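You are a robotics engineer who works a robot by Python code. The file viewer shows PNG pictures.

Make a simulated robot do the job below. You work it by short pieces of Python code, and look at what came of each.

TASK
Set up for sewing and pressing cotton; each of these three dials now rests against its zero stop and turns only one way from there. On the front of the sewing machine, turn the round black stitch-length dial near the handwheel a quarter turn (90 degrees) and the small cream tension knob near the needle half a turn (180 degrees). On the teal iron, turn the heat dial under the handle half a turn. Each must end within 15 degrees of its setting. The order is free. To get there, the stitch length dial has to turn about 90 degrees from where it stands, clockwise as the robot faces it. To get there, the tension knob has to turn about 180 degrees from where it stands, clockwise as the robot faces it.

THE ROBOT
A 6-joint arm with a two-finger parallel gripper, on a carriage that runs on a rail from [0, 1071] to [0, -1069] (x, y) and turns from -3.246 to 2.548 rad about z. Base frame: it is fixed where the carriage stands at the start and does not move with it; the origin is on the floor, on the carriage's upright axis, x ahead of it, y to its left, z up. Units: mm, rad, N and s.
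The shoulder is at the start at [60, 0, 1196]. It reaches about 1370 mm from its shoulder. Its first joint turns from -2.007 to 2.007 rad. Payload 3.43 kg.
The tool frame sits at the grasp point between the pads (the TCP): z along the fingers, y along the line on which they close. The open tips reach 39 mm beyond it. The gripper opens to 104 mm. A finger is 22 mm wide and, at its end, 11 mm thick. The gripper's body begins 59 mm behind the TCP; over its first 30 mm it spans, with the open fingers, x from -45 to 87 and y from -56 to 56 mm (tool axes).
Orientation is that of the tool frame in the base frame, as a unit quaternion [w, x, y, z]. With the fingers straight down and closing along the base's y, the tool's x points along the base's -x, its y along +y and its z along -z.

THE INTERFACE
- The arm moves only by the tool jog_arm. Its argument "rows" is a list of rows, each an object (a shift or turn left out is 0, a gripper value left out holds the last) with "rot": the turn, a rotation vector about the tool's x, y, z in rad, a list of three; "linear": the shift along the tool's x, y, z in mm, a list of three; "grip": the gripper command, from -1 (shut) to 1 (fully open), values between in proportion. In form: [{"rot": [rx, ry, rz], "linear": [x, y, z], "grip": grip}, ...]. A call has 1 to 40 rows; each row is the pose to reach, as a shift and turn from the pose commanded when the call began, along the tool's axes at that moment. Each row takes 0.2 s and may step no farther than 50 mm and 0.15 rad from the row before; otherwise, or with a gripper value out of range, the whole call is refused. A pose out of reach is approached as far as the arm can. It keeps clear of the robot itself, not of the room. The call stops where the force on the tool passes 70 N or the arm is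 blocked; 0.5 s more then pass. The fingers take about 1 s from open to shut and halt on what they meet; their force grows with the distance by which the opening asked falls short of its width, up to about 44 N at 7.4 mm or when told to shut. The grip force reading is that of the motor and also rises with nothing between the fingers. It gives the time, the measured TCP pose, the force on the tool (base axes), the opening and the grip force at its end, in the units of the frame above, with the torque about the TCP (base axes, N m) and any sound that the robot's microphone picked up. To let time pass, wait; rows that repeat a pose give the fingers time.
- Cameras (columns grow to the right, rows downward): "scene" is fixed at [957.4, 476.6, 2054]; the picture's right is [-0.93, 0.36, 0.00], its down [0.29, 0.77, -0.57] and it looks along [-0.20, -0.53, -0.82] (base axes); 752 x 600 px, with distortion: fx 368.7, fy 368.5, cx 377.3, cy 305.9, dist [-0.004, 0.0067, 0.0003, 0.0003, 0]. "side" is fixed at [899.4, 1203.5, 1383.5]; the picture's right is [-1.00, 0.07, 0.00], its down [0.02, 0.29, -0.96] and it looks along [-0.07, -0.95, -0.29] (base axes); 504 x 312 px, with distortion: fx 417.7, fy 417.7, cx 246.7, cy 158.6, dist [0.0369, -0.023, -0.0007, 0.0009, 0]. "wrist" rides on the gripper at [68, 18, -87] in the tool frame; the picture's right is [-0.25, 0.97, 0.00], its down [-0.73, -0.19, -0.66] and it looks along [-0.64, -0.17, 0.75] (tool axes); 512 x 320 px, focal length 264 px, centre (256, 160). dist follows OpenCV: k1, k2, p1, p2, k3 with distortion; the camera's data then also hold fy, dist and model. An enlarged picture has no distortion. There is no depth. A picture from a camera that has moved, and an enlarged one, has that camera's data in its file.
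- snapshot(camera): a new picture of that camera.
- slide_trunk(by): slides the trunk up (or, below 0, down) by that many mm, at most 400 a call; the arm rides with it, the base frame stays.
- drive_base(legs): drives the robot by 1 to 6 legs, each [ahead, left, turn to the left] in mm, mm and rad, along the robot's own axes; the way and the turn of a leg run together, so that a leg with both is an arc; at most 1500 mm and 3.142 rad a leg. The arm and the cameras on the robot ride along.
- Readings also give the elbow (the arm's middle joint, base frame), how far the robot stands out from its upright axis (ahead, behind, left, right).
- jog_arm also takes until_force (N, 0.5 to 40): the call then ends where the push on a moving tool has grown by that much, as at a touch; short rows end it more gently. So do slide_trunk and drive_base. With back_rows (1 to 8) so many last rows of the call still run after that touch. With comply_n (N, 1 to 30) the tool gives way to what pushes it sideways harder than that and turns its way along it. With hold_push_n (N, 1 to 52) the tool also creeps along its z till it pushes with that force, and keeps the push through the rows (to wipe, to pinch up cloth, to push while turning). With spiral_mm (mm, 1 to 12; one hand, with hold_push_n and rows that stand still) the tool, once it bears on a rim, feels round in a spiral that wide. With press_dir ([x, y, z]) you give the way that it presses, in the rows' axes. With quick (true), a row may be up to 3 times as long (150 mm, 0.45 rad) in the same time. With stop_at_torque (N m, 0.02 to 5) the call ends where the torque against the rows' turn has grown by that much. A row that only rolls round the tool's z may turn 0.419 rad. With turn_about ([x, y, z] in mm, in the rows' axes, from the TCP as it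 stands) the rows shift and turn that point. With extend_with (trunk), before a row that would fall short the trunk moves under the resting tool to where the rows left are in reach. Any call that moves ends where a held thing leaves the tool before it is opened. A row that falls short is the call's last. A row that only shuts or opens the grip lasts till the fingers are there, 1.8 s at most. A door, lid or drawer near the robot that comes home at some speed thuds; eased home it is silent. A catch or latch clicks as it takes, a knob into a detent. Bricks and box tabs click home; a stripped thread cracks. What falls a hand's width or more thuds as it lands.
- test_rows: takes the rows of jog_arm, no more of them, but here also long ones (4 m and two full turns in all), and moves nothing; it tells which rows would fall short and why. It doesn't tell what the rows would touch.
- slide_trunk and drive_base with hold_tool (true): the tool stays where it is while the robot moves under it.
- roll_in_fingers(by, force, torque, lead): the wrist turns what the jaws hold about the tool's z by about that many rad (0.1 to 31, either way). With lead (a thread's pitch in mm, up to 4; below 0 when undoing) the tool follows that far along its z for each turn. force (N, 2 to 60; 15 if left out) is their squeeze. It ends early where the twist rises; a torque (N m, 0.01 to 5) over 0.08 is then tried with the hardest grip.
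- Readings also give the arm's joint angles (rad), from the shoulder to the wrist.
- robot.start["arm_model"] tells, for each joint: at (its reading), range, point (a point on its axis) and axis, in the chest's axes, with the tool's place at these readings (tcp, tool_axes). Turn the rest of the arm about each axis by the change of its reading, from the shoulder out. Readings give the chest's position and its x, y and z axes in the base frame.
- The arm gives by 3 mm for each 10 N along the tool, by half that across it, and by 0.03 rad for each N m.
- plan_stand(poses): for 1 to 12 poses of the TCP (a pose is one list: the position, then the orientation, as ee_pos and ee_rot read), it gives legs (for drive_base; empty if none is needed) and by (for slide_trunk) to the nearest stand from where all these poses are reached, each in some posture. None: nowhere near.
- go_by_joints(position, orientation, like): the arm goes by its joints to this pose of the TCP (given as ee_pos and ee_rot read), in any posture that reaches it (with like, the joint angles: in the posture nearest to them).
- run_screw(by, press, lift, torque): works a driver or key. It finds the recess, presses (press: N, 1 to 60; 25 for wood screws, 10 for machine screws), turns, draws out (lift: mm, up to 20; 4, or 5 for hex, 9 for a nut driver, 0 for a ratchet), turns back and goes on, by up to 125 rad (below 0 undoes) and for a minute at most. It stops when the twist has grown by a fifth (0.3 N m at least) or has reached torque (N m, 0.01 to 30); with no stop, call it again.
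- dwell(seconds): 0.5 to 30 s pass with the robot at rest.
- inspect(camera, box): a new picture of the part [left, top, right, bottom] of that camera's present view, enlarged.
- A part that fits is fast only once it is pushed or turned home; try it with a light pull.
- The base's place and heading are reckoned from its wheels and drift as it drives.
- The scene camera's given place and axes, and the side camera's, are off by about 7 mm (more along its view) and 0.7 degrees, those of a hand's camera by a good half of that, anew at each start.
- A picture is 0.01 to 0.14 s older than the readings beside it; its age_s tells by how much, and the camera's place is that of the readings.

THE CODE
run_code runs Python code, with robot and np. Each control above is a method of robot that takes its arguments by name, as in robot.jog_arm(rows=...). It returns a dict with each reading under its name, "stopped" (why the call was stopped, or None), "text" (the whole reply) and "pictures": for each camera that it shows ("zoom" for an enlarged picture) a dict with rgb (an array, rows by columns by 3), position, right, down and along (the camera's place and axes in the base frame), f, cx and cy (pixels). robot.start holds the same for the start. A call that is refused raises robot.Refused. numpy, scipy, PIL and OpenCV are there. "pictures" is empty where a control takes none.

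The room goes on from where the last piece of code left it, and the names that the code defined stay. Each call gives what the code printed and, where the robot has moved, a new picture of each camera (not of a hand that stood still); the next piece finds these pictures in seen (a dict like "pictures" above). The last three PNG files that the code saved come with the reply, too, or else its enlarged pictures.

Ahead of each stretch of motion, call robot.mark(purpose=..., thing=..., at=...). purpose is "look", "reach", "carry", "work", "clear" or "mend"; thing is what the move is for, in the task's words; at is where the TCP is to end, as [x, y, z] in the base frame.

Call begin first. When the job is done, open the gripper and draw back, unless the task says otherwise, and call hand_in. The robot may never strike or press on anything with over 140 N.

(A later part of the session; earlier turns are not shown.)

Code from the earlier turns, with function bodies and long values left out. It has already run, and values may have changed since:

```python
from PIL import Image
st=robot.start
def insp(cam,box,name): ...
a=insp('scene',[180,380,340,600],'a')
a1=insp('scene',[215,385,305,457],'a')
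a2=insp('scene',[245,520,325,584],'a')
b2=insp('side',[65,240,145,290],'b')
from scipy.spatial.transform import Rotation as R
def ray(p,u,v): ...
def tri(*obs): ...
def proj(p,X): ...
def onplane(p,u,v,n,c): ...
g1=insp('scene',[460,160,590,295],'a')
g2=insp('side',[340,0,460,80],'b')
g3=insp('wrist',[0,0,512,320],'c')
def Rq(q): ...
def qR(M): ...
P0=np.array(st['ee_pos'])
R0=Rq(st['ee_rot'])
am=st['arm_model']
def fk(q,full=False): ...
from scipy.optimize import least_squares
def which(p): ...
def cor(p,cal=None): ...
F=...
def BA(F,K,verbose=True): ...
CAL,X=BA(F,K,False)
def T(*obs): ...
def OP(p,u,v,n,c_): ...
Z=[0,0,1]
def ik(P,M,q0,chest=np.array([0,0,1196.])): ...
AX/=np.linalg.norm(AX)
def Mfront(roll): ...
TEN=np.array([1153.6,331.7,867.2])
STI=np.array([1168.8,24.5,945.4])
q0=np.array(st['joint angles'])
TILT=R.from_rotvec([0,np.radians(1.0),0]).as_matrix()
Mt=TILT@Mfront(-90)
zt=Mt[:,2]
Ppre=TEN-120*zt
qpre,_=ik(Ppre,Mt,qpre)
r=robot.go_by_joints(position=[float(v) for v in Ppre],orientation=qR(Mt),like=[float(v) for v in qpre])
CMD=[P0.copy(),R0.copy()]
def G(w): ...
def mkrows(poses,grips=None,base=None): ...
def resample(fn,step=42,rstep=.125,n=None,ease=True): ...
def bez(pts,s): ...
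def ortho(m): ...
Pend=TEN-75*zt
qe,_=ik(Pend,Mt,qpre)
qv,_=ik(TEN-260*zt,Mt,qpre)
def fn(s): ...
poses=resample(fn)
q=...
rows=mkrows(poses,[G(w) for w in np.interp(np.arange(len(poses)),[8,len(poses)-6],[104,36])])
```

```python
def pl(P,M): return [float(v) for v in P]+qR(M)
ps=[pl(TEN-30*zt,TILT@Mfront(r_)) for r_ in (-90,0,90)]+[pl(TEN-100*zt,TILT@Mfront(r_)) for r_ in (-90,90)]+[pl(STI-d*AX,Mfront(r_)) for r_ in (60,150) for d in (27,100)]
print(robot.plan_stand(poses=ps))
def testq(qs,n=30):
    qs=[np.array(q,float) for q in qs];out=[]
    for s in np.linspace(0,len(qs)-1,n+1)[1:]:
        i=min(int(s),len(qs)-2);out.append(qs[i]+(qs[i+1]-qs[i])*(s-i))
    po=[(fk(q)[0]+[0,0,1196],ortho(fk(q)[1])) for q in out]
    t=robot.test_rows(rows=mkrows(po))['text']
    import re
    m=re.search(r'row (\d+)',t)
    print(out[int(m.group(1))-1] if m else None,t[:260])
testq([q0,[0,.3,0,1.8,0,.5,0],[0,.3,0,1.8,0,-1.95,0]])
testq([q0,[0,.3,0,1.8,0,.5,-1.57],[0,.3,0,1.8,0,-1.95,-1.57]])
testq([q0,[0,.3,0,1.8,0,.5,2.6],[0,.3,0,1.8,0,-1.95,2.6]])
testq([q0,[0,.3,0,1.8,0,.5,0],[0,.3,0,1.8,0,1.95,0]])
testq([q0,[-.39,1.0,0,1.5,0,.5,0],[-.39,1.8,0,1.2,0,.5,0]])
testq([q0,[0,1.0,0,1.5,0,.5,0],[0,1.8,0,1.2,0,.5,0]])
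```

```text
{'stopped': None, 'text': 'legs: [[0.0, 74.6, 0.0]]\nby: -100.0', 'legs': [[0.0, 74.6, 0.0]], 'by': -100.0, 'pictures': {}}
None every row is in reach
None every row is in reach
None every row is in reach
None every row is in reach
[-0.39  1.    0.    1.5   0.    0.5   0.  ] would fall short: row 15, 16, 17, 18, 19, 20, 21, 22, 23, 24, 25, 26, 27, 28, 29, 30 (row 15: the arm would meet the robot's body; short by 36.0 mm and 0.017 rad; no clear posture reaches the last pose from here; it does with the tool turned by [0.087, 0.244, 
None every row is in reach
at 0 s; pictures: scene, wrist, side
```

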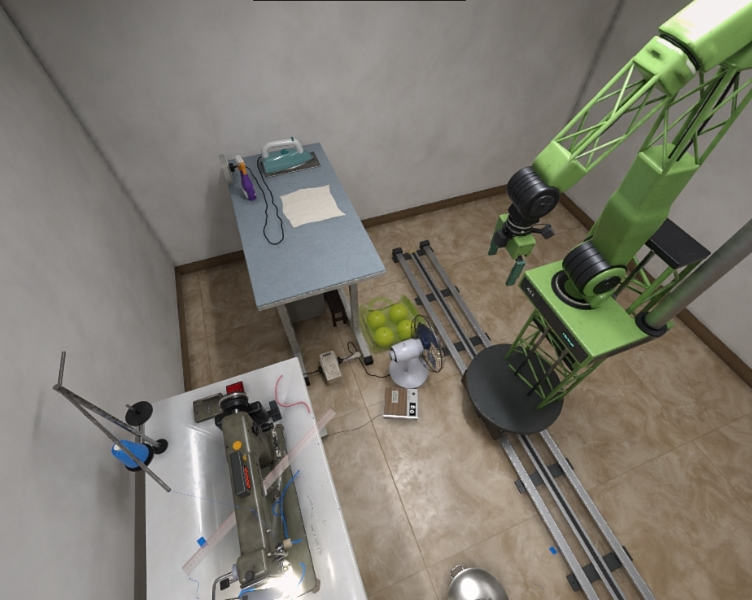

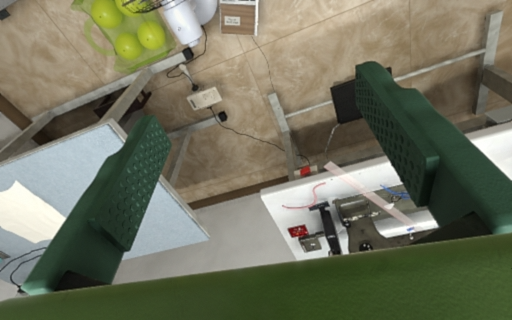

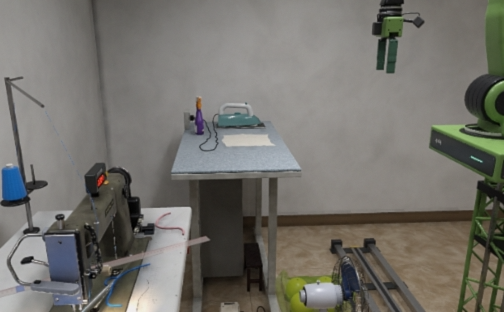

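```python
for j2 in (0.2,0.6,0.8,1.0,1.3):
    for sg in (-1,1):
        print(j2,sg,end=' ')
        testq([q0,[0,j2,0,1.8,0,.5,0],[sg*.5,j2,0,1.8,0,.5,0],[sg*1.0,j2,0,1.8,0,.5,0],[sg*1.5,j2,0,1.8,0,.5,0]],40)
k1=insp('scene',[480,180,752,440],'a')
k2=insp('scene',[340,220,580,450],'b')
k3=insp('side',[260,120,504,312],'c')
```

```text
0.2 -1 [-0.4  0.2  0.   1.8  0.   0.5  0. ] would fall short: row 18, 19, 20, 21, 22, 23, 24, 25, 26, 27, 28, 29, 30, 31, 32, 33, 34, 35, 36, 37, 38, 39, 40 (row 18: the arm would meet the robot's body; short by 22.0 mm and 0.035 rad; no clear posture reaches the last pose from here; it does with the to
0.2 1 [0.4 0.2 0.  1.8 0.  0.5 0. ] would fall short: row 18, 19, 20, 21, 22, 23, 24, 25, 26, 27, 28, 29, 30, 31, 32, 33, 34, 35, 36, 37, 38, 39, 40 (row 18: the arm would meet the robot's body; short by 21.0 mm and 0.035 rad; another posture of the arm reaches the last pose; with extend_with th
0.6 -1 [-0.4  0.6  0.   1.8  0.   0.5  0. ] would fall short: row 18, 19, 20, 21, 22, 23, 24, 25, 26, 27, 28, 29, 30, 31, 32, 33, 34, 35, 36, 37, 38, 39, 40 (row 18: the arm would meet the robot's body; short by 25.0 mm and 0.035 rad; another posture of the arm reaches the last pose; with extend_with th
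0.6 1 [0.4 0.6 0.  1.8 0.  0.5 0. ] would fall short: row 18, 19, 20, 21, 22, 23, 24, 25, 26, 27, 28, 29, 30, 31, 32, 33, 34, 35, 36, 37, 38, 39, 40 (row 18: the arm would meet the robot's body; short by 24.0 mm and 0.035 rad; another posture of the arm reaches the last pose; with extend_with th
0.8 -1 [-0.4  0.8  0.   1.8  0.   0.5  0. ] would fall short: row 18, 19, 20, 21, 22, 23, 24, 25, 26, 27, 28, 29, 30, 31, 32, 33, 34, 35, 36, 37, 38, 39, 40 (row 18: the arm would meet the robot's body; short by 26.0 mm and 0.035 rad; another posture of the arm reaches the last pose; with extend_with th
0.8 1 [0.4 0.8 0.  1.8 0.  0.5 0. ] would fall short: row 18, 19, 20, 21, 22, 23, 24, 25, 26, 27, 28, 29, 30, 31, 32, 33, 34, 35, 36, 37, 38, 39, 40 (row 18: the arm would meet the robot's body; short by 22.0 mm and 0.035 rad; another posture of the arm reaches the last pose; with extend_with th
1.0 -1 [-0.4  1.   0.   1.8  0.   0.5  0. ] would fall short: row 18, 19, 20, 21, 22, 23, 24, 25, 26, 27, 28, 29, 30, 31, 32, 33, 34, 35, 36, 37, 38, 39, 40 (row 18: the arm would meet the robot's body; short by 24.0 mm and 0.035 rad; another posture of the arm reaches the last pose; with extend_with th
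1.0 1 [0.4 1.  0.  1.8 0.  0.5 0. ] would fall short: row 18, 19, 20, 21, 22, 23, 24, 25, 26, 27, 28, 29, 30, 31, 32, 33, 34, 35, 36, 37, 38, 39, 40 (row 18: the arm would meet the robot's body; short by 20.0 mm and 0.035 rad; another posture of the arm reaches the last pose; with extend_with th
1.3 -1 [-0.4  1.3  0.   1.8  0.   0.5  0. ] would fall short: row 18, 19, 20, 21, 22, 23, 24, 25, 26, 27, 28, 29, 30, 31, 32, 33, 34, 35, 36, 37, 38, 39, 40 (row 18: the arm would meet the robot's body; short by 21.0 mm and 0.035 rad; another posture of the arm reaches the last pose; with extend_with th
1.3 1 [0.4 1.3 0.  1.8 0.  0.5 0. ] would fall short: row 18, 19, 20, 21, 22, 23, 24, 25, 26, 27, 28, 29, 30, 31, 32, 33, 34, 35, 36, 37, 38, 39, 40 (row 18: the arm would meet the robot's body; short by 18.0 mm and 0.035 rad; another posture of the arm reaches the last pose; with extend_with th
at 0 s; pictures: scene, wrist, side, a.png, b.png, c.png
```

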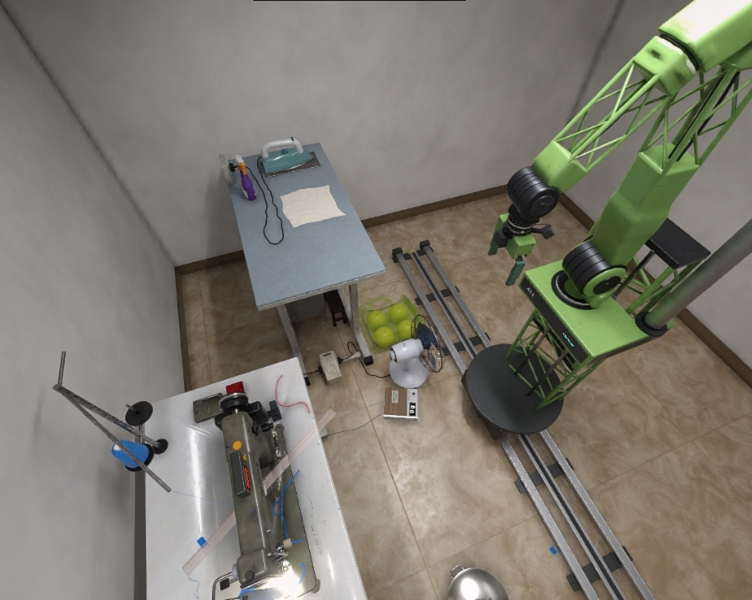

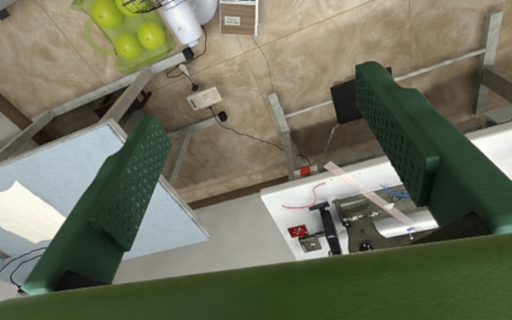

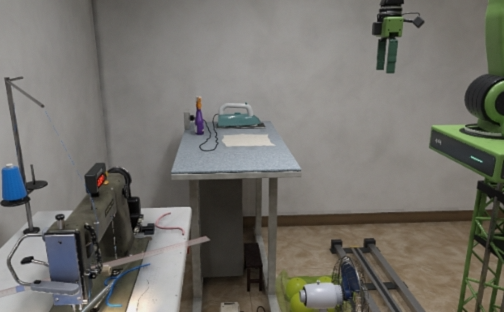

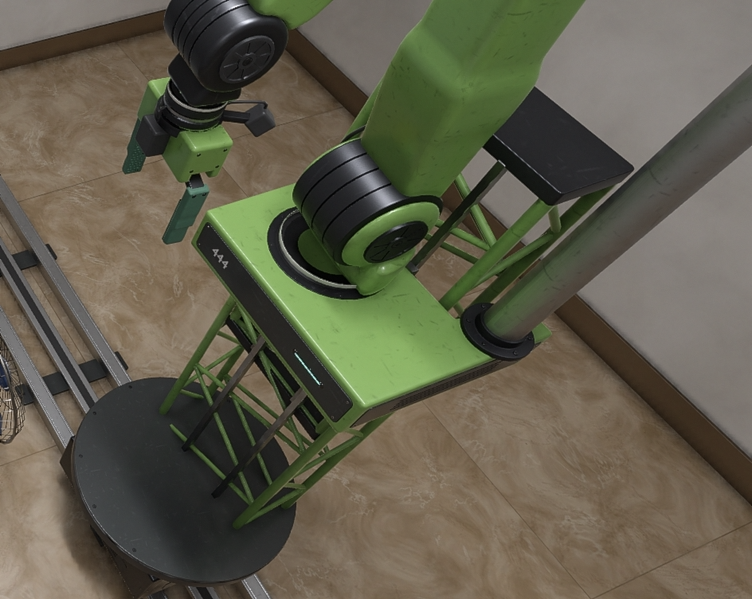

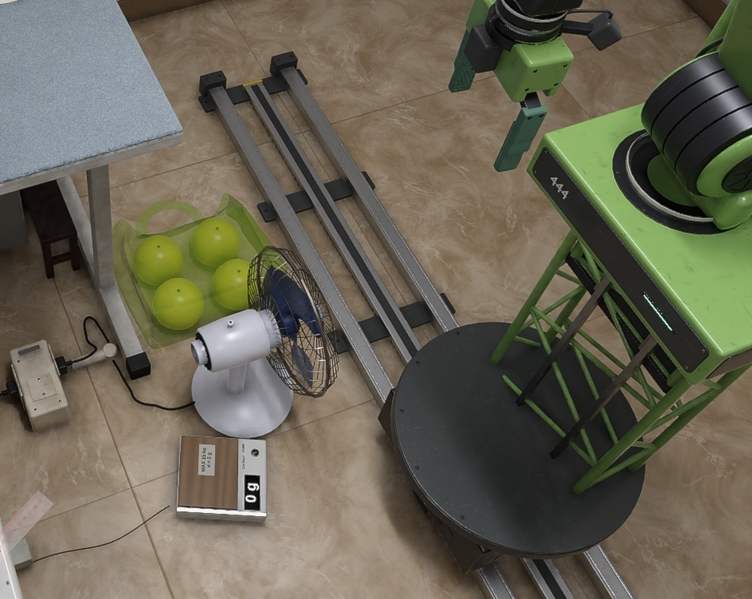

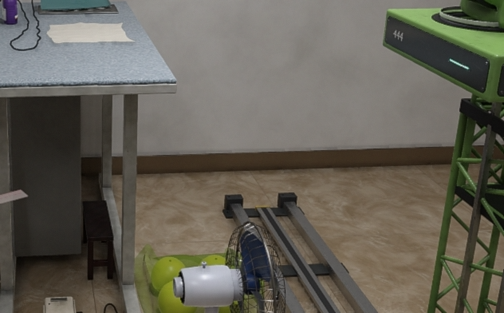

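```python
robot.mark(purpose='reach',thing='tension knob',at=[float(v) for v in TEN-30*zt])
r=robot.drive_base(legs=[[0,120,0]])
print(r['text'])
def sync(r):
    CMD[0]=np.array(r['ee_pos'],float);CMD[1]=Rq(r['ee_rot'])
sync(r)
q0=np.array(r['joint angles']);CH=CMD[0]-fk(q0)[0];print(CH)
qe,_=ik(Pend,Mt,qpre,CH);qv,_=ik(TEN-260*zt+[0,0,15],Mt,qpre,CH)
def fn(s):
    p,m=fk(bez([q0,qv,qe],s));return p+CH,ortho(m)
poses=resample(fn);poses[-1]=(Pend,Mt)
q=q0
for p,m in poses:
    q,e=ik(p,m,q,CH);print(p,q,e)
grips=[G(w) for w in np.interp(np.arange(len(poses)),[8,len(poses)-6],[104,36])]
rows=mkrows(poses,grips)
print(len(rows),robot.test_rows(rows=rows)['text'])
print(robot.test_rows(rows=mkrows(poses+[(TEN-30*zt,TILT@Mfront(r_)) for r_ in range(-90,101,30)]))['text'])
```

```text
time: 1.5
ee_pos: [391.5, 76.1, 1314.0]
ee_rot: [-0.003, 0.061, 0.998, -0.001]
contact_force: [0.0, 0.1, 0.1]
ft_torque: [0.0, -0.01, 0.01]
grip_width: 103.7
grip_force: 0.1
joint angles: [0.133, -0.007, 0.0, 2.56, -0.003, 0.593, -0.009]
elbow: [103.6, 116.3, 1887.2]
trunk travel left (down, up): [-811.0, 179.0]
robot x, y, heading: [2.7, 118.3, 0.001]
stands out: [457.0, 305.0, 1181.0, 1419.0]
chest position: [-0.3, 120.6, 1195.8]
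chest axes: [[1.0, 0.0015, 0.0], [-0.0015, 1.0, -0.0002], [0.0, 0.0002, 1.0]]
[  -0.094  120.816 1195.039]
[ 404.998   77.133 1310.236] [ 0.127  0.011  0.     2.552  0.002  0.561 -0.03 ] 0.0
[ 431.889   79.551 1302.494] [ 0.114  0.046  0.     2.537  0.011  0.498 -0.072] 0.0
[ 470.073   83.809 1290.909] [ 0.095  0.097  0.     2.514  0.025  0.408 -0.132] 0.0
[ 507.937   88.994 1278.674] [ 0.077  0.149  0.     2.491  0.039  0.318 -0.193] 0.0
[ 545.426   95.094 1265.745] [ 0.058  0.2    0.     2.468  0.052  0.228 -0.255] 0.0
[ 582.497  102.105 1252.067] [ 0.04   0.253  0.     2.443  0.066  0.136 -0.317] 0.0
[ 619.065  110.025 1237.59 ] [ 0.021  0.306  0.     2.418  0.08   0.044 -0.38 ] 0.0
[ 655.072  118.865 1222.244] [ 0.002  0.36   0.     2.392  0.094 -0.049 -0.444] 0.0
[ 690.418  128.638 1205.958] [-0.018  0.415  0.     2.365  0.108 -0.143 -0.51 ] 0.0
[ 725.     139.364 1188.648] [-0.037  0.472  0.     2.336  0.123 -0.239 -0.577] 0.0
[ 758.672  151.06  1170.232] [-0.057  0.53   0.     2.306  0.137 -0.336 -0.646] 0.0
[ 791.287  163.753 1150.604] [-0.077  0.59   0.     2.274  0.152 -0.435 -0.717] 0.0
[ 822.645  177.455 1129.667] [-0.098  0.651  0.     2.24   0.167 -0.536 -0.791] 0.0
[ 852.529  192.176 1107.309] [-0.119  0.715  0.     2.203  0.183 -0.639 -0.867] 0.0
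[ 880.682  207.898 1083.431] [-0.14   0.781  0.     2.163  0.198 -0.743 -0.946] 0.0
[ 906.799  224.537 1057.991] [-0.162  0.849  0.     2.12   0.214 -0.849 -1.028] 0.0
[ 930.146  241.58  1031.568] [-0.183  0.918  0.     2.074  0.229 -0.953 -1.111] 0.0
[ 950.687  258.726 1004.396] [-0.203  0.987  0.     2.024  0.243 -1.053 -1.194] 0.0
[968.874 275.832 976.432] [-0.223  1.057  0.     1.969  0.257 -1.148 -1.278] 0.0
[985.576 292.746 947.589] [-0.241  1.127  0.     1.908  0.269 -1.237 -1.364] 0.0
[1002.696  309.262  917.757] [-0.257  1.199  0.     1.834  0.28  -1.317 -1.453] 0.0
[1024.892  324.305  888.239] [-0.268  1.272  0.     1.74   0.286 -1.372 -1.544] 0.0
[1049.066  331.48   872.293] [-0.268  1.315  0.     1.655  0.284 -1.374 -1.601] 0.0
[1068.599  332.701  868.349] [-0.263  1.332  0.     1.6    0.278 -1.35  -1.625] 0.0
[1078.614  332.262  868.509] [-0.259  1.337  0.     1.575  0.275 -1.332 -1.633] 0.0
25 every row is in reach
every row is in reach
at 1 s; pictures: scene, wrist, side
```

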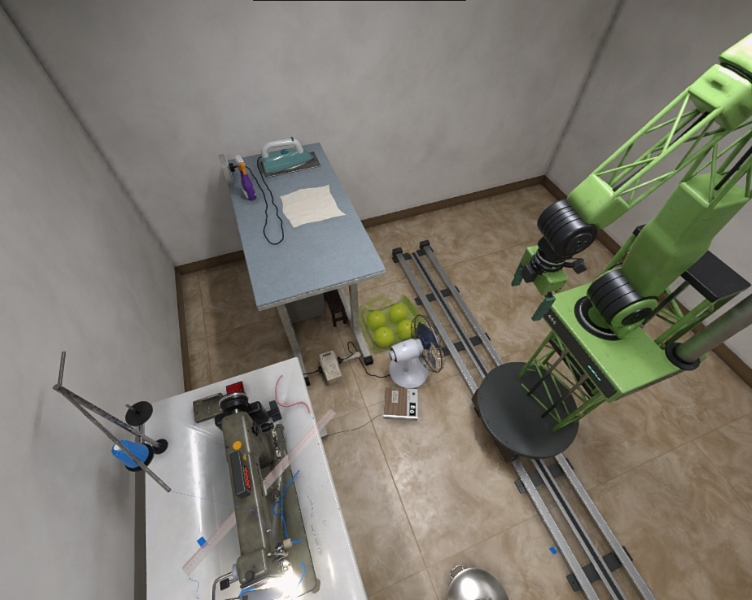

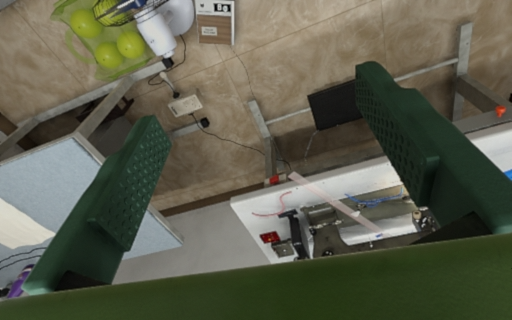

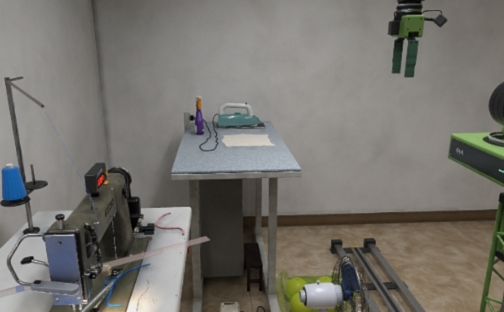

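```python
def show(r):
    print({k:r.get(k) for k in ['stopped','time','ee_pos','ee_rot','contact_force','ft_torque','grip_width','grip_force','joint angles']})
def go(poses,grips=None,**kw):
    r=robot.jog_arm(rows=mkrows(poses,grips),**kw)
    if r['stopped']: sync(r)
    else: CMD[0],CMD[1]=np.array(poses[-1][0]),np.array(poses[-1][1])
    print(r['text'])
    print('err',np.array(r['ee_pos'])-poses[-1][0],np.degrees(R.from_matrix(poses[-1][1].T@Rq(r['ee_rot'])).as_rotvec()))
    return r
r=go(poses,grips)
m1=insp('scene',[265,500,355,572],'a')
m2=insp('side',[85,240,165,290],'b')
m3=insp('wrist',[176,100,336,200],'c')
```

```text
time: 7.0
ee_pos: [1078.7, 335.0, 869.7]
ee_rot: [0.493, -0.502, 0.506, -0.499]
contact_force: [0.4, 0.6, 0.8]
ft_torque: [-0.01, 0.01, 0.04]
grip_width: 35.8
grip_force: 0.0
joint angles: [-0.262, 1.337, 0.0, 1.574, 0.279, -1.333, -1.635]
elbow: [719.2, 297.4, 1308.4]
joints allow a turn about the tool's z of: [4.538, -1.222]
trunk travel left (down, up): [-811.0, 179.0]
robot x, y, heading: [1.8, 122.7, 0.002]
stands out: [1106.0, 304.0, 1181.0, 1420.0]
chest position: [-0.2, 120.9, 1195.8]
chest axes: [[1.0, 0.0015, -0.0001], [-0.0015, 1.0, 0.0], [0.0001, 0.0, 1.0]]
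err [0.086 2.738 1.191] [ 0.084  0.144 -0.109]
at 7 s; pictures: scene, wrist, side, a.png, b.png, c.png
```

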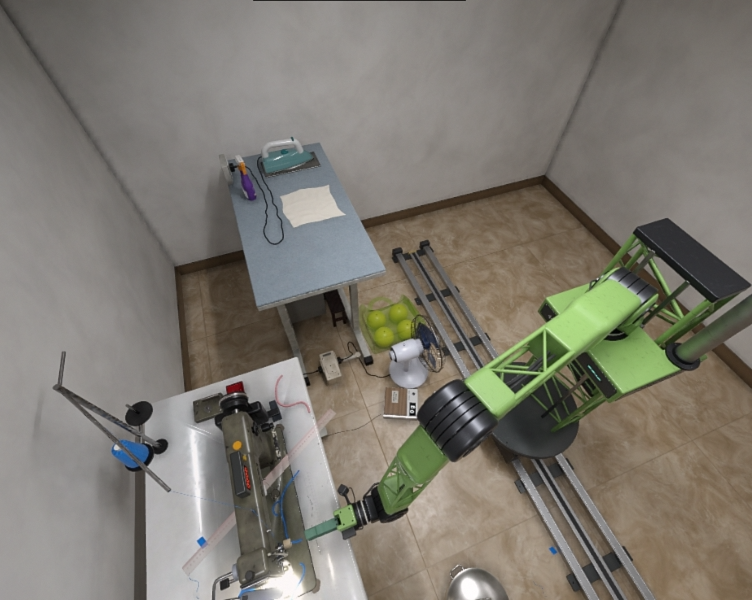

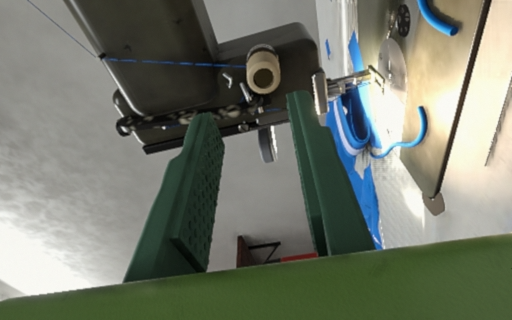

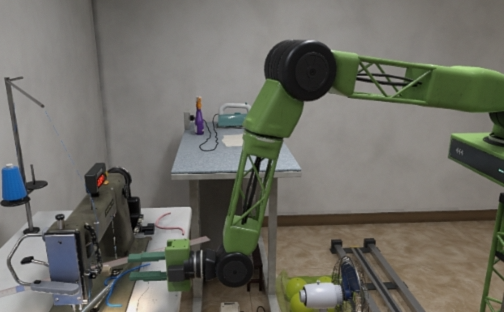

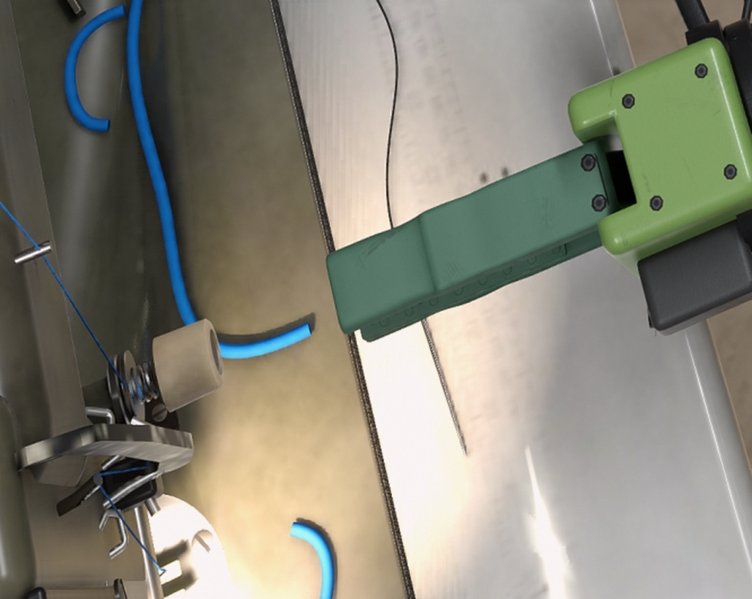

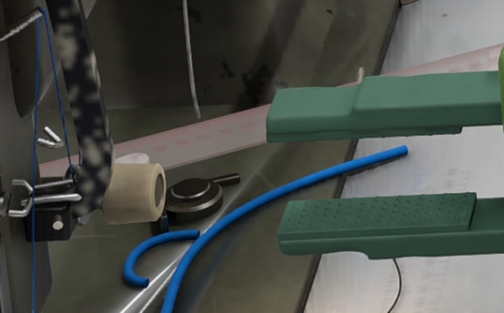

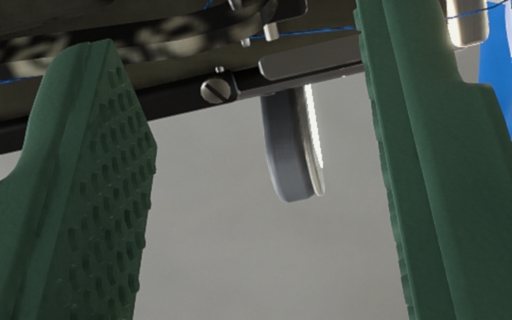

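```python
m4=insp('wrist',[215,35,311,125],'a')
Pm=np.array(r['ee_pos']);Mm=Rq(r['ee_rot'])
print('upper finger corners',T((m1,327,256),(m2,273,89)),T((m1,345,333),(m2,268,142)),'lower',T((m1,366,341),(m2,280,254)))
for t in [(11,-29,39),(-11,-29,39),(-11,-18,39),(11,18,39),(-11,18,39),(-11,29,39),(11,-18,39)]:
    Xx=Pm+Mm@np.array(t);print(t,Xx,proj(cor(m1),Xx),proj(cor(m2),Xx),proj(cor(m3),Xx),proj(cor(m4),Xx))
print('knob',T((m1,215,355),(m2,160,190)),proj(cor(m4),TEN))
```

```text
upper finger corners (array([1109.732,  323.47 ,  901.852]), [1.5, 1.5]) (array([1109.624,  344.585,  892.075]), [0.1, 0.1]) lower (array([1109.616,  344.191,  845.448]), [0.1, 0.1])
(11, -29, 39) [1118.047  323.666  898.096] [299.498 271.072] [255.031  99.171] [72.058  5.926] [ 26.713 237.644]
(-11, -29, 39) [1118.267  345.665  898.05 ] [315.891 347.293] [242.105 129.894] [119.649 111.207] [ 79.594 354.627]
(-11, -18, 39) [1118.091  345.643  887.051] [322.05  349.027] [245.346 156.819] [177.285  98.484] [143.636 340.49 ]
(11, 18, 39) [1117.295  323.575  851.102] [325.369 281.045] [268.26  210.964] [352.933 -63.016] [338.807 161.039]
(-11, 18, 39) [1117.515  345.574  851.056] [341.443 354.486] [255.804 243.708] [376.127  54.588] [364.579 291.715]
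(-11, 29, 39) [1117.339  345.553  840.057] [347.146 356.09 ] [258.955 269.888] [440.217  40.44 ] [435.793 275.994]
(11, -18, 39) [1117.871  323.645  887.097] [305.732 273.475] [258.16  125.612] [134.911  -9.502] [ 96.551 220.501]
knob (array([1153.568,  332.635,  867.396]), [0.2, 0.2]) [237.428 140.664]
at 7 s; pictures: a.png
```

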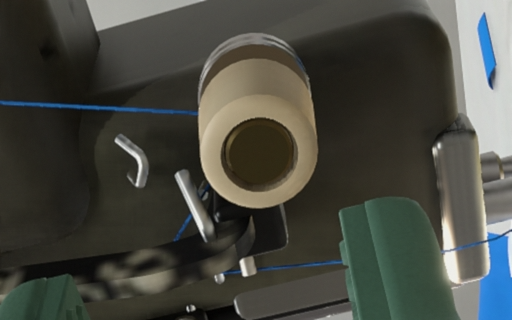

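```python
for n in ['scr1','scr2','scr3','scr4']: print(R0.T@(X[n]-P0))
for uv in [(628,101),(701,71),(656,203),(730,171)]:
    print(Mm.T@(OP(m1,*uv,Mm[:,1],Pm@Mm[:,1]-57)-Pm))
for zz in (31,35,39):
  for t in [(11,18,zz),(11,-18,zz),(-11,-18,zz)]:
    Xx=Pm+Mm@np.array(t);print(t,proj(cor(m3),Xx),proj(cor(m4),Xx))
m5=insp('wrist',[100,60,420,300],'a')
m6=insp('side',[120,225,260,312],'b')
m7=insp('scene',[300,475,400,555],'c')
```

```text
[ -14.283   56.903 -104.547]
[  16.207   56.868 -103.871]
[-14.415  57.155 -80.012]
[ 15.154  57.184 -79.572]
[ 16.256 -57.    -75.622]
[  16.132  -57.    -100.232]
[-13.918 -57.    -75.595]
[ -13.767  -57.    -100.265]
(11, 18, 31) [357.556 -39.888] [343.944 186.737]
(11, -18, 31) [129.327  15.018] [ 90.348 247.747]
(-11, -18, 31) [173.994 125.124] [139.979 370.091]
(11, 18, 35) [355.191 -51.723] [341.316 173.587]
(11, -18, 35) [132.182   2.484] [ 93.519 233.819]
(-11, -18, 35) [175.673 111.533] [141.844 354.99 ]
(11, 18, 39) [352.933 -63.016] [338.807 161.039]
(11, -18, 39) [134.911  -9.502] [ 96.551 220.501]
(-11, -18, 39) [177.285  98.484] [143.636 340.49 ]
at 7 s; pictures: a.png, b.png, c.png
```

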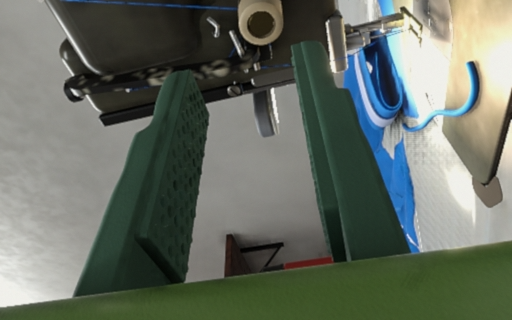

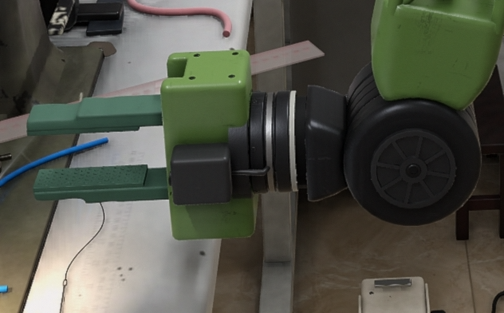

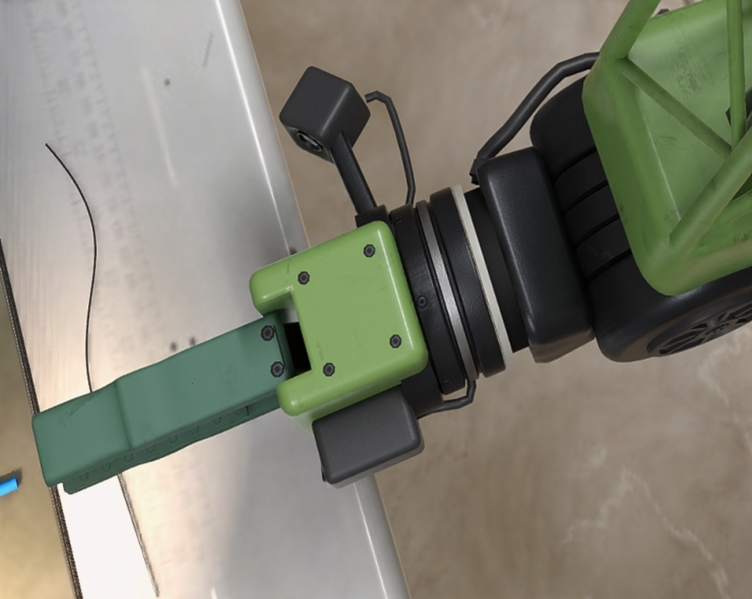

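```python
# hand points: (picture, pixel, TCP pose, function of parameters, sigma mm)
PAR={'ys':(57,1.5),'zs':(-79,4),'t104':(39,.7),'t36':(26,6),'oi':(1.5,1.5),'oo':(10.5,1),'hw':(10.5,.5)}
pose0=(P0,R0);pose1=(Pm,Mm)
def scr(sx,sy,k): return lambda t:np.array([15*sx,sy*t['ys'],t['zs']-24.5*k])
def tip(sx,sy,w,key,outer): return lambda t:np.array([sx*t['hw'],sy*(w/2+(t['oo'] if outer else t['oi'])),t[key]])
H=[(g1,(359,386),pose0,scr(-1,1,1),.6),(g1,(410,377),pose0,scr(1,1,1),.6),(g1,(345,418),pose0,scr(-1,1,0),.6),(g1,(394,409),pose0,scr(1,1,0),.6),
(g2,(211,81),pose0,scr(-1,1,1),.6),(g2,(255,81),pose0,scr(1,1,1),.6),(g2,(208,117),pose0,scr(-1,1,0),.6),(g2,(250,117),pose0,scr(1,1,0),.6),
(g1,(295,558),pose0,tip(-1,1,104,'t104',1),1),(g1,(326,553),pose0,tip(1,1,104,'t104',1),1),(g1,(216,424),pose0,tip(-1,-1,104,'t104',0),1),(g1,(246,418),pose0,tip(1,-1,104,'t104',0),1),
(g2,(202,286),pose0,tip(-1,1,104,'t104',1),1),(g2,(232,285),pose0,tip(1,1,104,'t104',1),1),(g2,(163,273),pose0,tip(-1,-1,104,'t104',0),1),(g2,(191,273),pose0,tip(1,-1,104,'t104',0),1),
(g3,(356,65),pose0,tip(1,1,104,'t104',0),1),(g3,(152,114),pose0,tip(1,-1,104,'t104',0),1),(g3,(172,143),pose0,tip(-1,-1,104,'t104',0),1),
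(m1,(628,101),pose1,scr(1,-1,0),.6),(m1,(701,71),pose1,scr(1,-1,1),.6),(m1,(656,203),pose1,scr(-1,-1,0),.6),(m1,(730,171),pose1,scr(-1,-1,1),.6),
(m6,(196,55),pose1,scr(1,-1,0),.6),(m6,(235,54),pose1,scr(1,-1,1),.6),(m6,(192,77),pose1,scr(-1,-1,0),.6),(m6,(232,76),pose1,scr(-1,-1,1),.6),
(m1,(327,256),pose1,tip(1,-1,35.8,'t36',1),1),(m1,(345,333),pose1,tip(-1,-1,35.8,'t36',0),1),(m1,(366,341),pose1,tip(-1,1,35.8,'t36',1),1),
(m2,(275,88),pose1,tip(1,-1,35.8,'t36',1),1),(m2,(268,142),pose1,tip(-1,-1,35.8,'t36',0),1),(m2,(280,254),pose1,tip(-1,1,35.8,'t36',1),1),(m2,(288,201),pose1,tip(1,1,35.8,'t36',0),1),
(m4,(340,210),pose1,tip(1,1,35.8,'t36',0),.7),(m3,(112,41),pose1,tip(1,-1,35.8,'t36',0),.7),(m3,(157,146),pose1,tip(-1,-1,35.8,'t36',0),.7)]
F['ten']=[(a2,430,208),(b2,284,190),(m1,215,354),(m2,160,190),(m4,259,154)]
for n in ['scr1','scr2','scr3','scr4']: F.pop(n,None)
def BA2(F,H,PAR,verbose=True):
    names=list(F);X0=np.array([T(*F[n])[0] for n in names]);pn=list(PAR);p0=np.array([PAR[k][0] for k in pn],float);ps=np.array([PAR[k][1] for k in pn]);n0=18+len(pn)
    sig=np.array([[4,4,7,.008,.008,.008],[4,4,7,.008,.008,.008],[2.2,2.2,4,.004,.004,.004]])
    def res(x):
        cal=x[:18].reshape(3,6);t=dict(zip(pn,x[18:n0]));Xs=x[n0:].reshape(-1,3);cc={}
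        def C(p):
            if id(p) not in cc: cc[id(p)]=cor(p,cal)
            return cc[id(p)]
        r=list((cal/sig).ravel())+list((x[18:n0]-p0)/ps)
        for n,Xi in zip(names,Xs):
            for p,u,v in F[n]:
                q=C(p);o,d=ray(q,u,v);L=np.linalg.norm(Xi-o);e=(Xi-o)-d*L
                s=np.hypot(L*np.hypot(1.2/p['f'],0.0015 if which(p)==2 else 0.0002),.3)
                r+=[e@q['right']/s,e@q['down']/s]
        for p,(u,v),(P_,M_),f_,s in H:
            Xi=P_+M_@f_(t);q=C(p);o,d=ray(q,u,v);L=np.linalg.norm(Xi-o);e=(Xi-o)-d*L
            r+=[e@q['right']/s,e@q['down']/s]
        return np.array(r)
    s=least_squares(res,np.r_[CAL.ravel(),p0,X0.ravel()],loss='soft_l1',x_scale='jac')
    cal=s.x[:18].reshape(3,6);Xs=dict(zip(names,s.x[n0:].reshape(-1,3)));t=dict(zip(pn,np.round(s.x[18:n0],2)))
    if verbose:
        print(cal,t)
        for n in names: print(n,Xs[n],tri(*[(cor(p,cal),u,v) for p,u,v in F[n]])[1])
        print(np.round(s.fun[-2*len(H):],1))
    return cal,Xs,t
CAL,X,tp=BA2(F,H,PAR)
print('knob in tool',Mm.T@(X['ten']-Pm))
```

```text
[[-4.954 -2.457  8.917  0.014  0.005 -0.005]
 [ 2.387  1.123 -3.237  0.008 -0.001  0.   ]
 [ 1.89  -1.393  1.169  0.006 -0.002 -0.001]] {'ys': np.float64(56.32), 'zs': np.float64(-79.15), 't104': np.float64(39.11), 't36': np.float64(26.96), 'oi': np.float64(0.73), 'oo': np.float64(10.36), 'hw': np.float64(10.52)}
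pink1 [1015.086  -36.779  763.714] [0.6, 0.1, 0.7]
pink2 [1072.91  -210.48   762.907] [0.2, 0.8, 0.7]
spot1 [1008.779  -14.319  758.722] [0.0, 0.1, 0.0]
spot2 [1014.465   77.615  759.105] [0.7, 0.6, 0.8]
ruler1 [941.164 -25.797 758.921] [0.1, 0.1]
ruler2 [927.217  -0.966 757.886] [0.8, 0.6, 0.6]
blue2 [1095.062  137.677  760.459] [0.7, 0.9, 0.3]
blue1 [1133.464  328.417  764.7  ] [1.2, 1.2]
ten [1149.616  332.572  862.233] [0.1, 0.3, 0.6, 0.2, 0.4]
pin [1173.383  300.895  967.682] [0.2, 0.2]
guide [1173.198  167.593  925.932] [1.0, 1.0, 1.3]
stitch [1165.843   26.09   940.102] [0.2, 0.2]
idial [  765.331 -1428.988   909.191] [0.3, 0.3]
pl1 [  901.189 -1358.466   823.727] [0.2, 0.2]
pl2 [  592.353 -1352.596   826.087] [0.1, 0.1]
pl3 [  592.114 -1503.174   825.092] [0.5, 0.5]
it1 [1099.369 -526.975  812.24 ] [3.4, 0.9, 2.7]
[-0.2  0.4 -0.2 -0.  -0.5  0.1  0.2 -0.3  0.2  0.4 -1.1 -0.2  0.1  0.3  0.7  0.  -0.3  0.6  0.2 -0.2  0.5 -0.6  0.6 -0.3  0.  -0.2 -0.5  0.4  0.5
 -0.3 -0.5 -0.4 -0.1 -1.3  0.2 -1.3 -0.9 -0.4  0.1  0.3  0.   0.2  0.   0.2  0.   0.5  1.1 -0.1  0.3 -0.9  0.1  0.5 -0.4 -0.3 -1.2  0.4 -0.4 -0.1
  0.4 -0.1  0.6  0.4 -0.3 -0.1 -0.1  0.3  0.2 -0.1  0.4  0.4  0.2 -0.   0.3  0.3]
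knob in tool [ 1.705  6.335 71.047]
at 7 s; pictures: none, as the robot has not moved
```

```python
TEN=X['ten'].copy()
print('guard top view',[OP(m1,u,v,Z,885)-TEN for u,v in [(192,433),(193,458)]])
print('guard side',[OP(m2,u,v,[0,1,0],353)-TEN for u,v in [(110,140),(112,165),(108,190),(100,207)]])
print('bed edge',OP(a2,540,3,Z,759),OP(a2,664,560,Z,759),OP(a1,560,385,Z,759),OP(a,499,2,Z,759),OP(a,666,597,Z,759))
print('camera box',[Mm.T@(OP(m7,u,v,Mm[:,1],Pm@Mm[:,1]+yy)-Pm) for (u,v),yy in [((311,66),12),((311,66),36)]])
sync(r)
Pg=TEN-16*zt
off=CMD[0]-(TEN-71*zt)
poses=[(TEN-d*zt+off*k,Mt) for d,k in [(63,.6),(51,.2),(39,0),(29,0),(22,0),(18,0),(16,0)]]
robot.mark(purpose='reach',thing='tension knob',at=[float(v) for v in Pg])
r=go(poses,[G(29)]*len(poses))
n1=insp('scene',[262,522,322,570],'a')
n2=insp('side',[85,248,145,286],'b')
n3=insp('wrist',[176,100,336,200],'c')
```

```text
guard top view [array([ 8.133, 21.352, 22.767]), array([ 9.31 , 27.884, 22.767])]
guard side [array([ 9.609, 20.428, 33.182]), array([ 9.876, 20.428, 23.099]), array([12.249, 20.428, 13.05 ]), array([15.727, 20.428,  6.267])]
bed edge [1120.108  278.658  759.   ] [1121.155  433.012  759.   ] [1119.968   -6.679  759.   ] [ 998.674 -161.029  759.   ] [1002.64   523.656  759.   ]
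camera box [array([ 92.964,  12.   , -99.837]), array([ 97.457,  36.   , -99.039])]
time: 8.9
ee_pos: [1135.0, 332.3, 862.4]
ee_rot: [0.493, -0.502, 0.506, -0.499]
contact_force: [-0.2, -0.7, 1.0]
ft_torque: [-0.02, 0.02, -0.02]
grip_width: 29.6
grip_force: 0.3
joint angles: [-0.243, 1.377, 0.0, 1.419, 0.271, -1.222, -1.662]
elbow: [725.9, 285.5, 1282.0]
joints allow a turn about the tool's z of: [4.538, -1.222]
trunk travel left (down, up): [-811.0, 179.0]
robot x, y, heading: [1.7, 122.7, 0.002]
stands out: [1160.0, 305.0, 1181.0, 1420.0]
chest position: [-0.3, 120.9, 1195.8]
chest axes: [[1.0, 0.0015, 0.0], [-0.0015, 1.0, 0.0], [0.0, 0.0, 1.0]]
err [ 1.381 -0.392 -0.112] [ 0.084  0.144 -0.109]
at 9 s; pictures: scene, wrist, side, a.png, b.png, c.png
```

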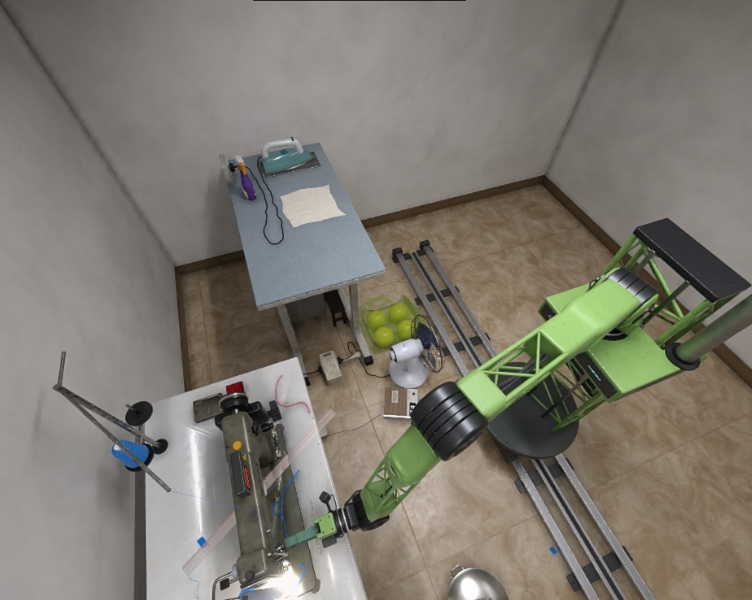

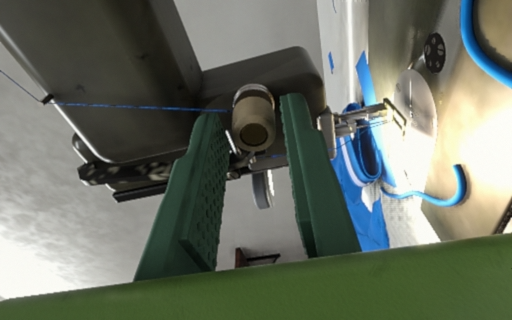

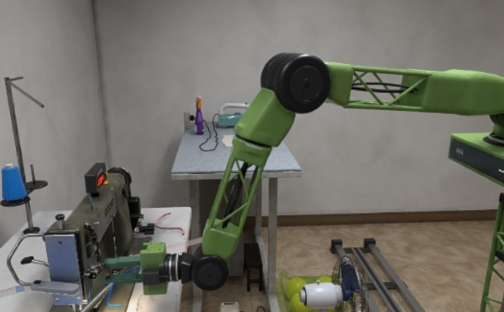

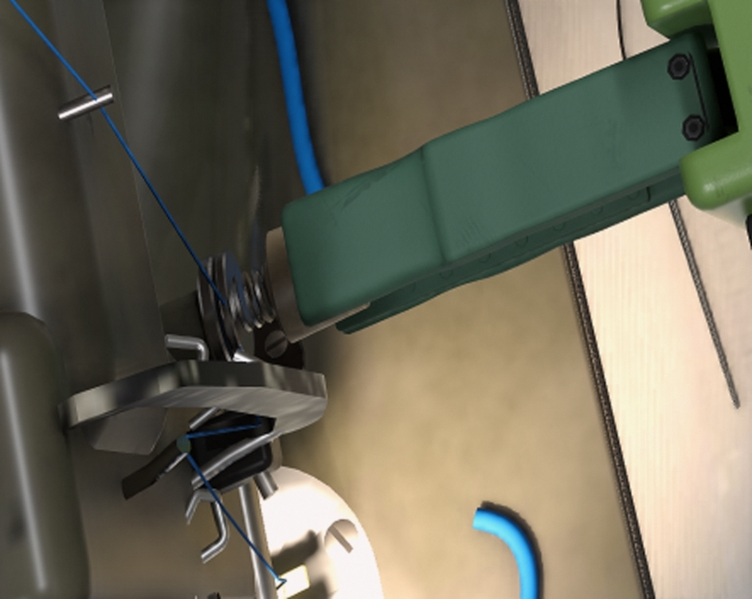

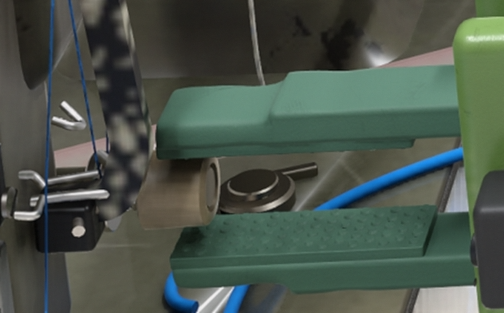

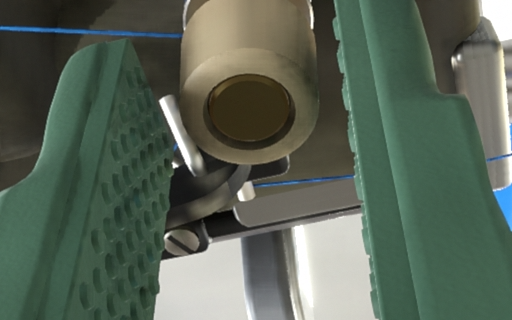

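```python
Pn=np.array(r['ee_pos']);Mn=Rq(r['ee_rot'])
tl=lambda Xx:Mn.T@(Xx-Pn)
print('knob',tl(TEN),T((n3,250,109),(n2,212,186),(m1,215,354)),tl(T((n3,250,109),(n2,212,186),(m1,215,354))[0]))
print('tips',tl(T((n1,306,325),(n2,157,158))[0]),tl(T((n1,345,333),(n2,172,288))[0]),tl(T((n1,283,207),(n2,172,89))[0]),tl(OP(n3,128,39,Mn[:,0],Pn@Mn[:,0]+10.5)))
print([tl(OP(n3,u,v,Mn[:,2],TEN@Mn[:,2])) for u,v in [(207,109),(295,109),(250,74),(250,146)]])
```

```text
knob [-0.418 -0.068 14.614] (array([1150.271,  332.122,  861.328]), [1.0, 0.4, 1.1]) [ 0.023  0.828 15.287]
tips [-11.019 -15.597  25.441] [-11.241  25.38   25.676] [ 10.269 -24.729  24.782] [ 10.5   -15.624  26.711]
[array([ 3.287, -4.844, 14.614]), array([ 0.133,  7.282, 14.614]), array([ 7.417,  2.598, 14.614]), array([-4.67 , -0.632, 14.614])]
at 9 s; pictures: none, as the robot has not moved
```

```python
robot.mark(purpose='work',thing='tension knob',at=[float(v) for v in Pn])
r=go([(CMD[0],CMD[1])],[G(13)])
o1=insp('wrist',[196,85,316,175],'a')
o2=insp('side',[85,248,145,286],'b')
```

```text
time: 10.0
ee_pos: [1134.8, 332.2, 862.9]
ee_rot: [-0.496, 0.505, -0.504, 0.495]
contact_force: [3.3, -1.3, 0.3]
mean force: [0.77, -0.29, 0.15]
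ft_torque: [-0.01, 0.04, 0.02]
grip_width: 20.8
grip_force: 43.0
joint angles: [-0.239, 1.377, 0.0, 1.417, 0.258, -1.22, -1.658]
elbow: [724.3, 284.0, 1282.4]
joints allow a turn about the tool's z of: [4.538, -1.222]
trunk travel left (down, up): [-811.0, 179.0]
robot x, y, heading: [1.7, 122.7, 0.002]
stands out: [1160.0, 304.0, 1181.0, 1420.0]
chest position: [-0.2, 120.9, 1195.8]
chest axes: [[1.0, 0.0014, -0.0001], [-0.0014, 1.0, 0.0], [0.0001, 0.0, 1.0]]
err [ 1.181 -0.492  0.388] [-0.031 -0.544 -0.001]
at 10 s; pictures: scene, wrist, side, a.png, b.png
```

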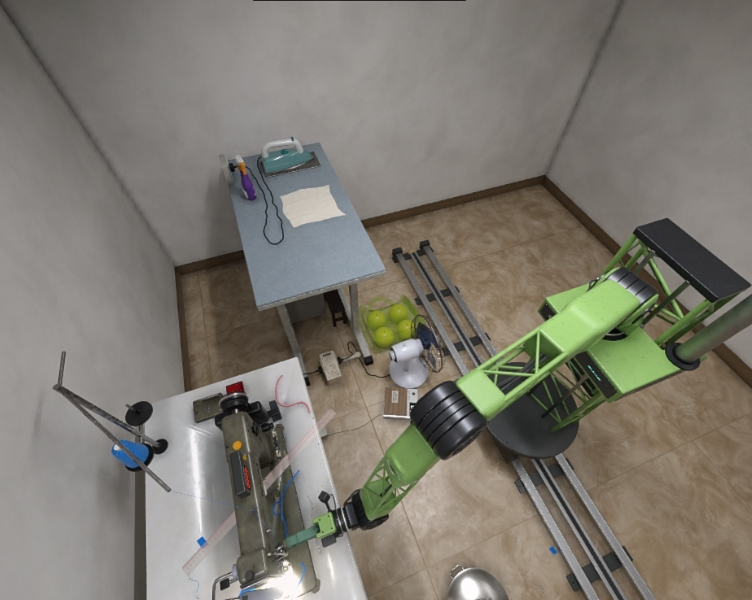

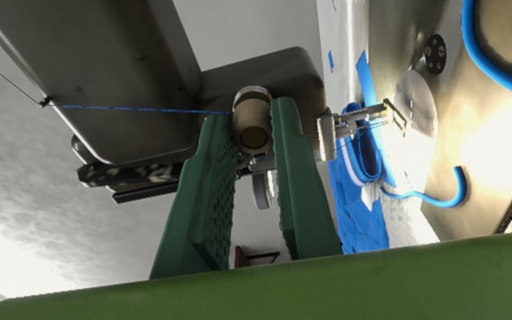

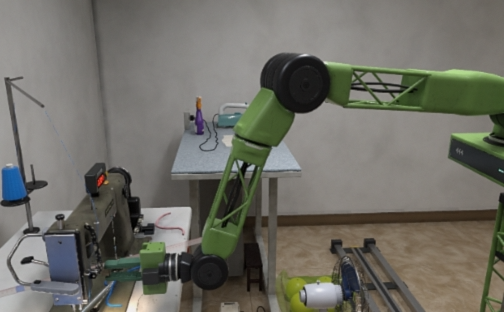

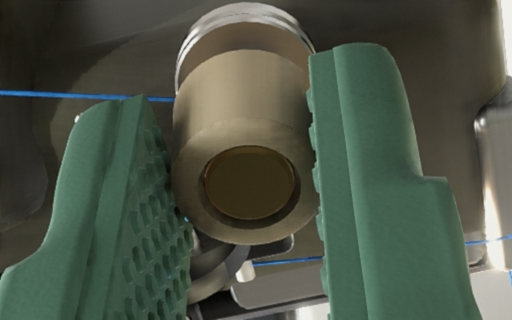

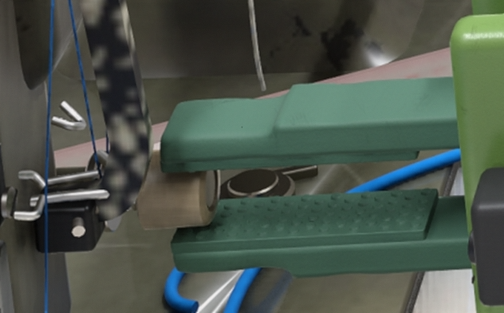

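```python
def avg(cam,box,n=6):
    ps=[robot.inspect(camera=cam,box=box)['pictures']['zoom'] for _ in range(n)]
    p=dict(ps[0]);p['rgb']=np.mean([q['rgb'].astype(float) for q in ps],0);return p
def enh(p,name):
    im=p['rgb'];lo,hi=np.percentile(im,[2,98]);Image.fromarray(np.clip((im-lo)/(hi-lo)*255,0,255).astype(np.uint8)).save(name+'.png')
ref_ten=avg('wrist',[205,95,305,157]);enh(ref_ten,'a')
Mg0=Rq(r['ee_rot'])
def Rz(deg): return R.from_rotvec([0,0,np.radians(deg)]).as_matrix()
angs=[3,9]+list(np.linspace(18,162,17))+[171,177,180]
Pc,Mc=CMD[0].copy(),CMD[1].copy()
r=go([(Pc,Mc@Rz(t)) for t in angs],stop_at_torque=0.6)
print('turned',np.degrees(R.from_matrix(Mg0.T@Rq(r['ee_rot'])).as_rotvec()))
aft_ten=avg('wrist',[205,95,305,157]);enh(aft_ten,'b')
o3=insp('side',[85,248,145,286],'c')
```

```text
time: 14.9
ee_pos: [1134.9, 334.9, 861.8]
ee_rot: [0.494, 0.505, 0.503, 0.497]
contact_force: [1.2, 2.9, -0.4]
ft_torque: [-0.03, -0.14, -0.07]
grip_width: 20.8
grip_force: 43.3
joint angles: [-0.241, 1.377, 0.0, 1.419, 0.258, -1.218, 1.491]
elbow: [726.6, 287.4, 1282.0]
joints allow a turn about the tool's z of: [1.396, -4.363]
trunk travel left (down, up): [-811.0, 179.0]
robot x, y, heading: [1.7, 122.7, 0.002]
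stands out: [1160.0, 304.0, 1181.0, 1420.0]
chest position: [-0.2, 121.1, 1195.8]
chest axes: [[1.0, 0.0017, -0.0001], [-0.0017, 1.0, -0.0001], [0.0001, 0.0001, 1.0]]
err [ 1.281  2.208 -0.712] [-0.024  0.49   0.286]
turned [  -0.086    0.09  -179.713]
at 15 s; pictures: scene, wrist, side, a.png, b.png, c.png
```

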